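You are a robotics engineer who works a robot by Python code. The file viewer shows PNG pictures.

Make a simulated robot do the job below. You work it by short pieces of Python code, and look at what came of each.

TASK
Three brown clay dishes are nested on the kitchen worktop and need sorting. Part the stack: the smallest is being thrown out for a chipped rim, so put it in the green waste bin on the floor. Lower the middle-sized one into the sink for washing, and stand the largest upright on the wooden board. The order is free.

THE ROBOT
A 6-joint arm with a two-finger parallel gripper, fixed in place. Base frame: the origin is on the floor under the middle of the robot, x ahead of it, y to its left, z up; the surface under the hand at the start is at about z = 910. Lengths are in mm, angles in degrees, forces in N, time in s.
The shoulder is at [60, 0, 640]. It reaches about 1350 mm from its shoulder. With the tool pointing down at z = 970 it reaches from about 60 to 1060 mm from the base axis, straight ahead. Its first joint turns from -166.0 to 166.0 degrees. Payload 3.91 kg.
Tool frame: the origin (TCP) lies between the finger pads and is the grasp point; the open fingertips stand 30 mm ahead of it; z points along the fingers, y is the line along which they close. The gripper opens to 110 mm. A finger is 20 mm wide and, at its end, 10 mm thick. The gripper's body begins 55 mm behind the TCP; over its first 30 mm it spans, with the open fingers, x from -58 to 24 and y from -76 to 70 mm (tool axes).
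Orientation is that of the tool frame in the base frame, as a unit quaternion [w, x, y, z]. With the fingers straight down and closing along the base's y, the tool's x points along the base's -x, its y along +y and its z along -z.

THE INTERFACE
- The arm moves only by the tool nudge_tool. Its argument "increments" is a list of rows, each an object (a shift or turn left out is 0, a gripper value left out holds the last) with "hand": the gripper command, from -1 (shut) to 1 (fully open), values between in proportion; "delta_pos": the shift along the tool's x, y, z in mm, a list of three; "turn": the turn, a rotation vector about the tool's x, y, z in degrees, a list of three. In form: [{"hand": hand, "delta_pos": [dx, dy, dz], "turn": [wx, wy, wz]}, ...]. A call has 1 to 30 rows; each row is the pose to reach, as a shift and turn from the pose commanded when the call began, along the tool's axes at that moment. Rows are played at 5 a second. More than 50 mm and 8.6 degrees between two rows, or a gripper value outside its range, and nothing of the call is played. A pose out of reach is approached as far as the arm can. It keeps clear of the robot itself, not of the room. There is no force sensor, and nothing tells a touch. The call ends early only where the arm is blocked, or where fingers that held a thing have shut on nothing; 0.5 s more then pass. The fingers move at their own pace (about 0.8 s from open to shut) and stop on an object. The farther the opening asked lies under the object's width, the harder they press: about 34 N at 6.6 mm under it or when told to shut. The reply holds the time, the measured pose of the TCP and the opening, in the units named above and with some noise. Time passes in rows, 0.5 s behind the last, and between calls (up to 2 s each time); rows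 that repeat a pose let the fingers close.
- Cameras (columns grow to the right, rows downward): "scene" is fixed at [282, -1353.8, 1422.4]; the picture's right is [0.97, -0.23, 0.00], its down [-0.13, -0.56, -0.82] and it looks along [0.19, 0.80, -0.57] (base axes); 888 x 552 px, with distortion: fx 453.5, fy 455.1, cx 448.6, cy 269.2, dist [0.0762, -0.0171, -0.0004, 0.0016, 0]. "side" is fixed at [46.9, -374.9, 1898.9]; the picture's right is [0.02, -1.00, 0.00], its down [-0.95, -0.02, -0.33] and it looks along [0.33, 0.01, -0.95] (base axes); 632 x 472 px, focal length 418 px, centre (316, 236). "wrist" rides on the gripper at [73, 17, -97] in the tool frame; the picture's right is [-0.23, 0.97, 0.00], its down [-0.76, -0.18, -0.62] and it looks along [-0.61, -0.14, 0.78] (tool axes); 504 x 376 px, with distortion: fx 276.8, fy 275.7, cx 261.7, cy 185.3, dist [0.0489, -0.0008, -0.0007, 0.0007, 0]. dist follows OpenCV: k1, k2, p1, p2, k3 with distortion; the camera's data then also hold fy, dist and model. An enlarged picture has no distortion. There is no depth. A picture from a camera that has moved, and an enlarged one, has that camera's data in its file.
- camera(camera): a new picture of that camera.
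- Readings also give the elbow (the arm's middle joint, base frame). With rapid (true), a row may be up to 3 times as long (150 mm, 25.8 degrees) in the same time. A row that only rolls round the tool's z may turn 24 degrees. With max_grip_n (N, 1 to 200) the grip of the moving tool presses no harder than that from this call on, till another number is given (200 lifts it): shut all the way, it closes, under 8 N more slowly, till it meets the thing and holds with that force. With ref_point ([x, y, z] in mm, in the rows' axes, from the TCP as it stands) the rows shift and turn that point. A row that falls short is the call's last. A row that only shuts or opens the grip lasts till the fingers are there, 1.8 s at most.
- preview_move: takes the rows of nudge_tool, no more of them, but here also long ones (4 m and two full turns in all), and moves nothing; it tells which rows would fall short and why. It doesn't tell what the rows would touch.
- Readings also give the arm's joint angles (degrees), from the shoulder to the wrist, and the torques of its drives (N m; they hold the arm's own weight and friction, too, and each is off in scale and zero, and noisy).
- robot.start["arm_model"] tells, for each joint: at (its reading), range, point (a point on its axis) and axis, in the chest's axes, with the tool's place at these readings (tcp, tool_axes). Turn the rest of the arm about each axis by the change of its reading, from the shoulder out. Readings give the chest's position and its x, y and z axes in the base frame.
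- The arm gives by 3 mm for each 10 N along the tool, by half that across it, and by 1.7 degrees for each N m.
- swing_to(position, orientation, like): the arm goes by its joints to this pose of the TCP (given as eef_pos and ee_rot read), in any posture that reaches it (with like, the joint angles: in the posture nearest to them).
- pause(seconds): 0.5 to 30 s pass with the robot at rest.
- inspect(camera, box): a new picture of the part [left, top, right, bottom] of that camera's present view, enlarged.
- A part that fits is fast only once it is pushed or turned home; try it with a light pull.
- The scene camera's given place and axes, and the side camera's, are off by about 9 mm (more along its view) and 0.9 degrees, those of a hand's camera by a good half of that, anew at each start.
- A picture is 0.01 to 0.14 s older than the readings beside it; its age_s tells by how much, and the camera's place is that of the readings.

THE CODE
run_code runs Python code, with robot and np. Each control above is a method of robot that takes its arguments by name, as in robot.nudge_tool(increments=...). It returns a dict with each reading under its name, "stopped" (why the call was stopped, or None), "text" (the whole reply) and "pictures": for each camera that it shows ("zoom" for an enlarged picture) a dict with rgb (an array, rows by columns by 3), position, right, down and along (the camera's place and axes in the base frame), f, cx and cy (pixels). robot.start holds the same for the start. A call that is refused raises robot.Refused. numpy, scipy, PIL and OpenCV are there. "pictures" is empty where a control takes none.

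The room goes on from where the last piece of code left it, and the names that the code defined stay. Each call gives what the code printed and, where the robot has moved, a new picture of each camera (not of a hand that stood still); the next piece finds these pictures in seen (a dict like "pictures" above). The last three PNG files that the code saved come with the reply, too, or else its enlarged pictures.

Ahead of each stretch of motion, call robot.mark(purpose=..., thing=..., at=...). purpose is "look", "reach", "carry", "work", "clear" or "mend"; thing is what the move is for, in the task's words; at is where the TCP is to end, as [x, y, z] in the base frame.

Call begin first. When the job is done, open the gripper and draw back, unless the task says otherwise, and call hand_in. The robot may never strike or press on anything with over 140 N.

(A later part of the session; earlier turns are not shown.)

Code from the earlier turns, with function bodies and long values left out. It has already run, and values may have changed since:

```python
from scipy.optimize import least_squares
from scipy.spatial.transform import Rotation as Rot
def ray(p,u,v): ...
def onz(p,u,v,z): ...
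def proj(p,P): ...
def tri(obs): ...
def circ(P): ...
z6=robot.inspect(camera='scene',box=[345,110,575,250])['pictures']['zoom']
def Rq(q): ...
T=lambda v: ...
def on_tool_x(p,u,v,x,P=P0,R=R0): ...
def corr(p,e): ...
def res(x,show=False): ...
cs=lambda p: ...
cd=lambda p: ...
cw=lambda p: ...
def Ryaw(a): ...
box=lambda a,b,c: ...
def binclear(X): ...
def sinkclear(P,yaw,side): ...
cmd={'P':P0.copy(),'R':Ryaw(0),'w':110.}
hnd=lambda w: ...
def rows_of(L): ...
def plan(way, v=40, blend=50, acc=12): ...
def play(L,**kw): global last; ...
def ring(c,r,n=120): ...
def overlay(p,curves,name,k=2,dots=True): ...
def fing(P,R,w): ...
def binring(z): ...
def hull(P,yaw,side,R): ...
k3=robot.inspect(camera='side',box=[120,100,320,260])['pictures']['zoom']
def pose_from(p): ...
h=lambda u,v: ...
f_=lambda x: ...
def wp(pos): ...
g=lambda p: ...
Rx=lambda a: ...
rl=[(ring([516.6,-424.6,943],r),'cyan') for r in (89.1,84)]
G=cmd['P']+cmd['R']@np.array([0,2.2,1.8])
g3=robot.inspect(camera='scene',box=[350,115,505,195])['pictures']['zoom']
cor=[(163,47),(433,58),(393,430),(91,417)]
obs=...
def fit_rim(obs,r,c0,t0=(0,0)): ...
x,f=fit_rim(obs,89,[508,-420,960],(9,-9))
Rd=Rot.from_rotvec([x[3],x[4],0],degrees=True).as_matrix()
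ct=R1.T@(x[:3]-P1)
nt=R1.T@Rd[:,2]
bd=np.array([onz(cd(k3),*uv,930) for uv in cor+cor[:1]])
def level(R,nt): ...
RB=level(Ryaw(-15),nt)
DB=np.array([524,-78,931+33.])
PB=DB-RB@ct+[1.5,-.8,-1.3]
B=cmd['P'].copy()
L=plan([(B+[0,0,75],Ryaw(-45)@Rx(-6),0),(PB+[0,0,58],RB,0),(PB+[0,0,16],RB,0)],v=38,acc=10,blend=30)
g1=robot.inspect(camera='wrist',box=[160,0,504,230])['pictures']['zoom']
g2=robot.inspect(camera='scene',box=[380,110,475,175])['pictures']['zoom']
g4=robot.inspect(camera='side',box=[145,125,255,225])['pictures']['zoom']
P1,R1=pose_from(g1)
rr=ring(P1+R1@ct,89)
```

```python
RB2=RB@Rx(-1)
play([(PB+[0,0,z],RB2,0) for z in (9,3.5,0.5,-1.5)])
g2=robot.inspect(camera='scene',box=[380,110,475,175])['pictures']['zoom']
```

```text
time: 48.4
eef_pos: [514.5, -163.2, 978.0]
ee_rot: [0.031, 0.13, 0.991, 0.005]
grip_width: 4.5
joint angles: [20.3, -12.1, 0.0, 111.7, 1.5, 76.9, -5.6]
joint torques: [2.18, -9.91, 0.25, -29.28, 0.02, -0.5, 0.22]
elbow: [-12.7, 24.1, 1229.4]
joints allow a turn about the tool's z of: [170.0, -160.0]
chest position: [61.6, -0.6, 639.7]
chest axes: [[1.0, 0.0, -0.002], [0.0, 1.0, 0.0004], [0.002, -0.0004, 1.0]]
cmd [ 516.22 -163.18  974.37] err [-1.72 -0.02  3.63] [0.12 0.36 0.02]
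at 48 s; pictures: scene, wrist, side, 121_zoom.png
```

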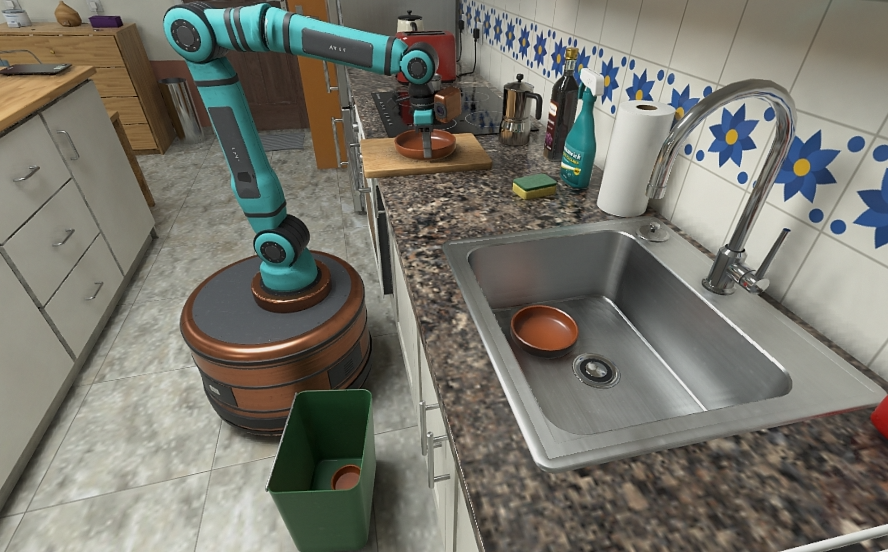

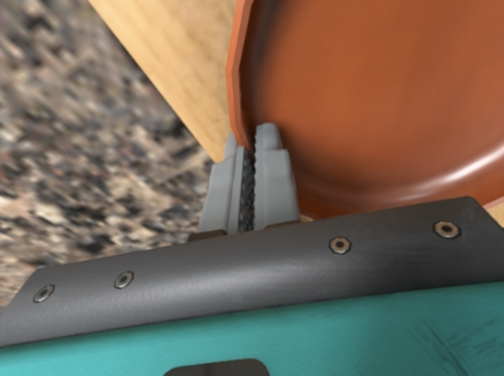

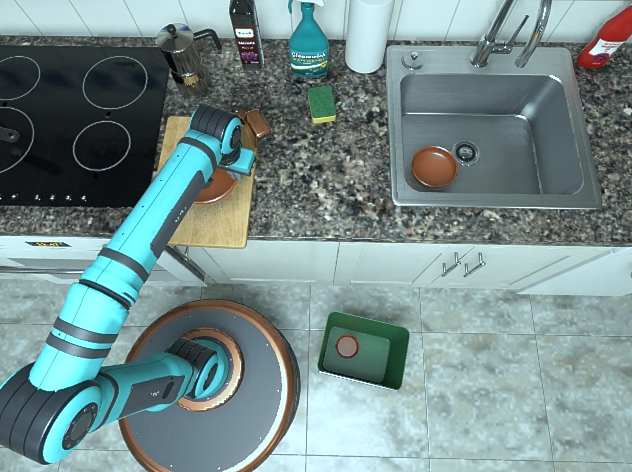

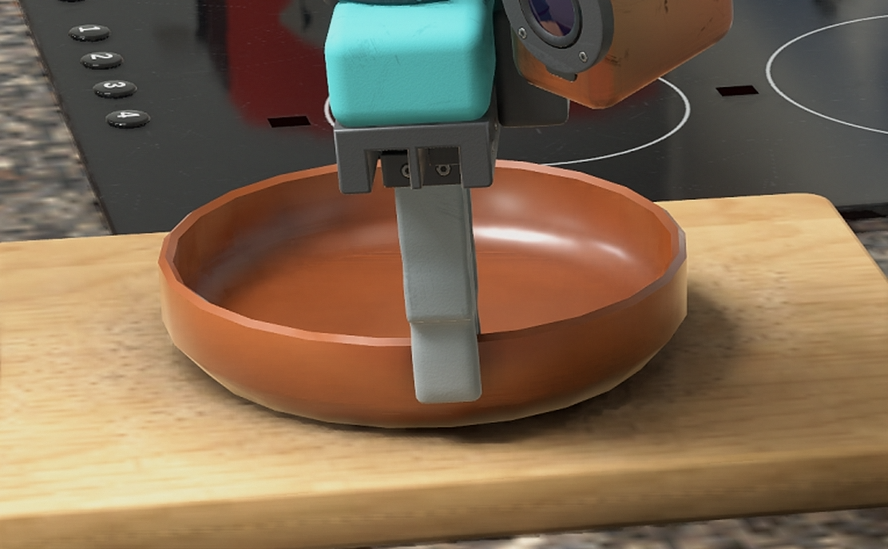

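```python
B=cmd['P'].copy();END=B+[-15,-25,170]
robot.mark(purpose='clear',thing='largest dish',at=END.tolist())
L=plan([(B+[0,0,60],RB2,26),(END,Ryaw(-15),26)],v=42,acc=13,blend=25)
L=[(B,RB2,26)]+[(p,r,26 if p[2]<B[2]+60 else 110) for p,r,w in L]
play(L)
f1=robot.inspect(camera='scene',box=[345,110,575,250])['pictures']['zoom'];f2=robot.inspect(camera='scene',box=[430,200,888,490])['pictures']['zoom'];f3=robot.inspect(camera='side',box=[300,295,430,405])['pictures']['zoom']
```

```text
time: 51.0
eef_pos: [499.3, -188.3, 1146.1]
ee_rot: [0.001, 0.129, 0.992, 0.002]
grip_width: 109.6
joint angles: [23.4, -10.4, 0.0, 92.4, 0.2, 97.8, -8.4]
joint torques: [1.24, -9.89, 0.27, -27.99, -0.27, -0.07, 0.07]
elbow: [1.0, 23.3, 1232.3]
joints allow a turn about the tool's z of: [180.0, -160.0]
chest position: [61.6, -0.7, 639.7]
chest axes: [[1.0, 0.0, -0.002], [0.0, 1.0, 0.0005], [0.002, -0.0005, 1.0]]
cmd [ 501.22 -188.18 1144.37] err [-1.92 -0.12  1.73] [ 0.21 -0.14  0.18]
at 51 s; pictures: scene, wrist, side, 124_zoom.png, 125_zoom.png, 126_zoom.png
```

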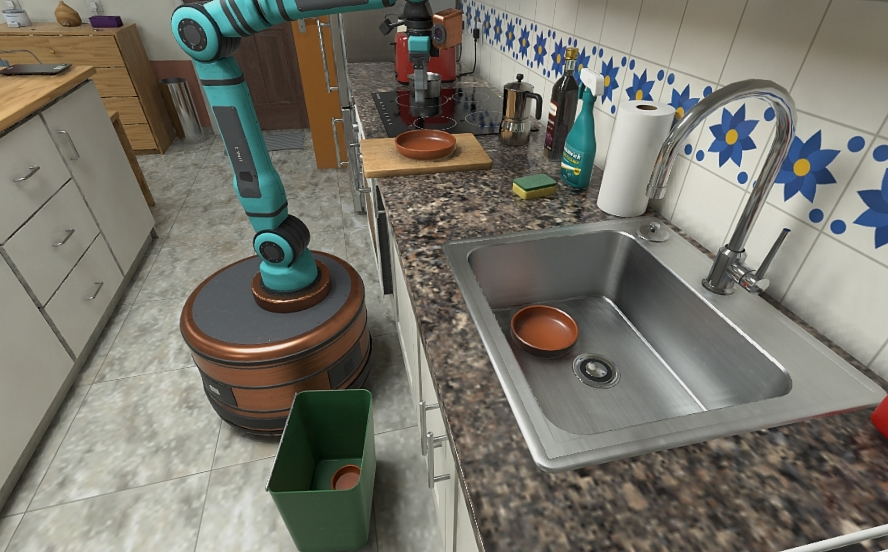

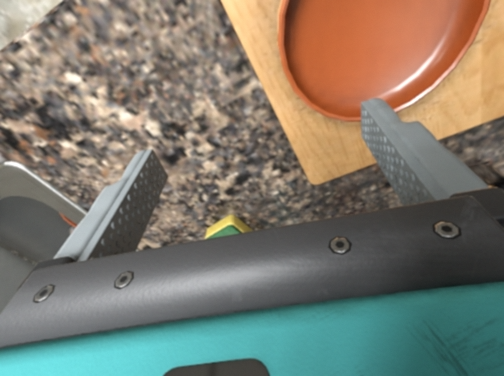

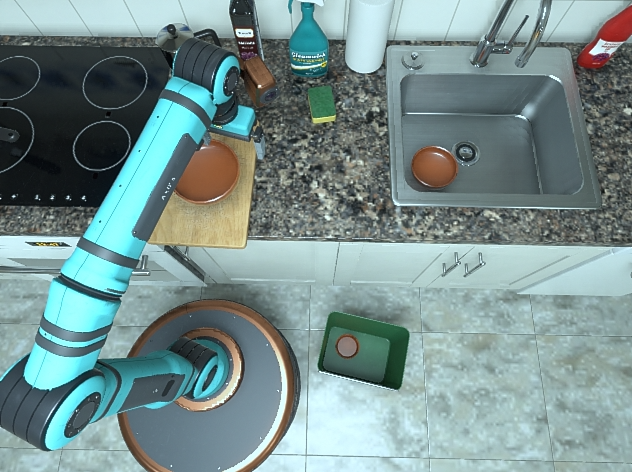

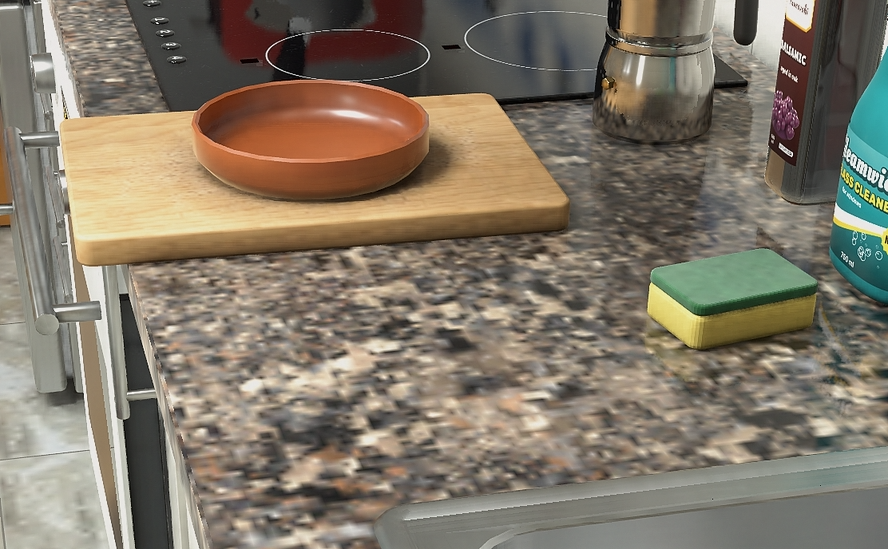

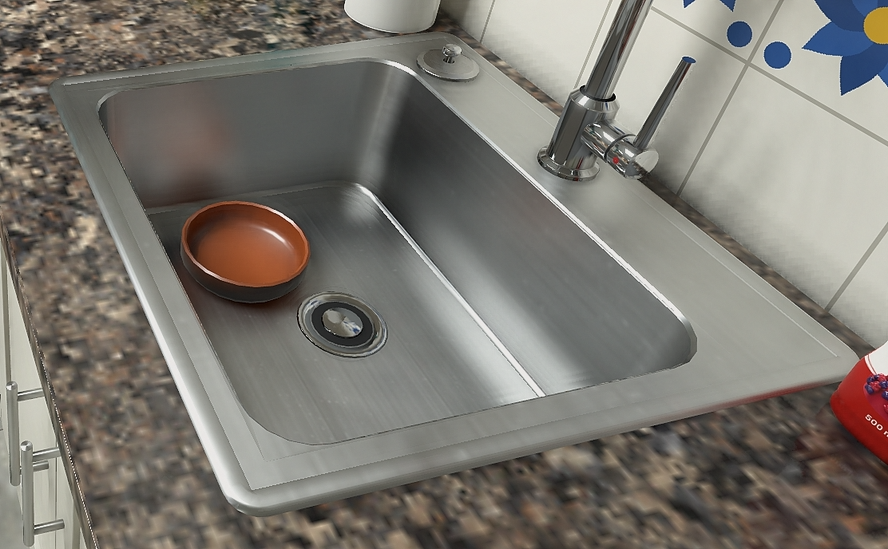

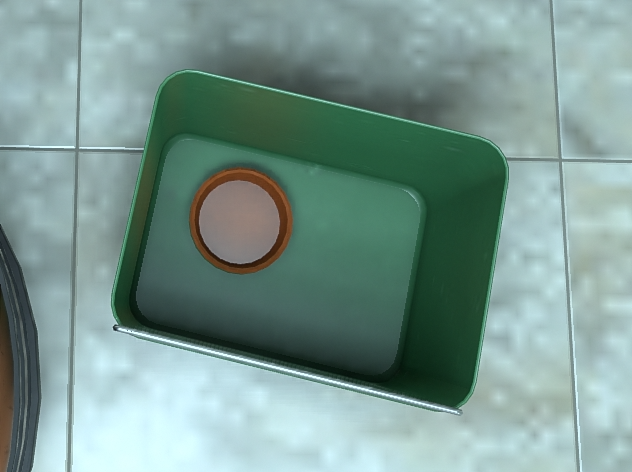

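Request:
hand_in()

```text
Handed in.
```

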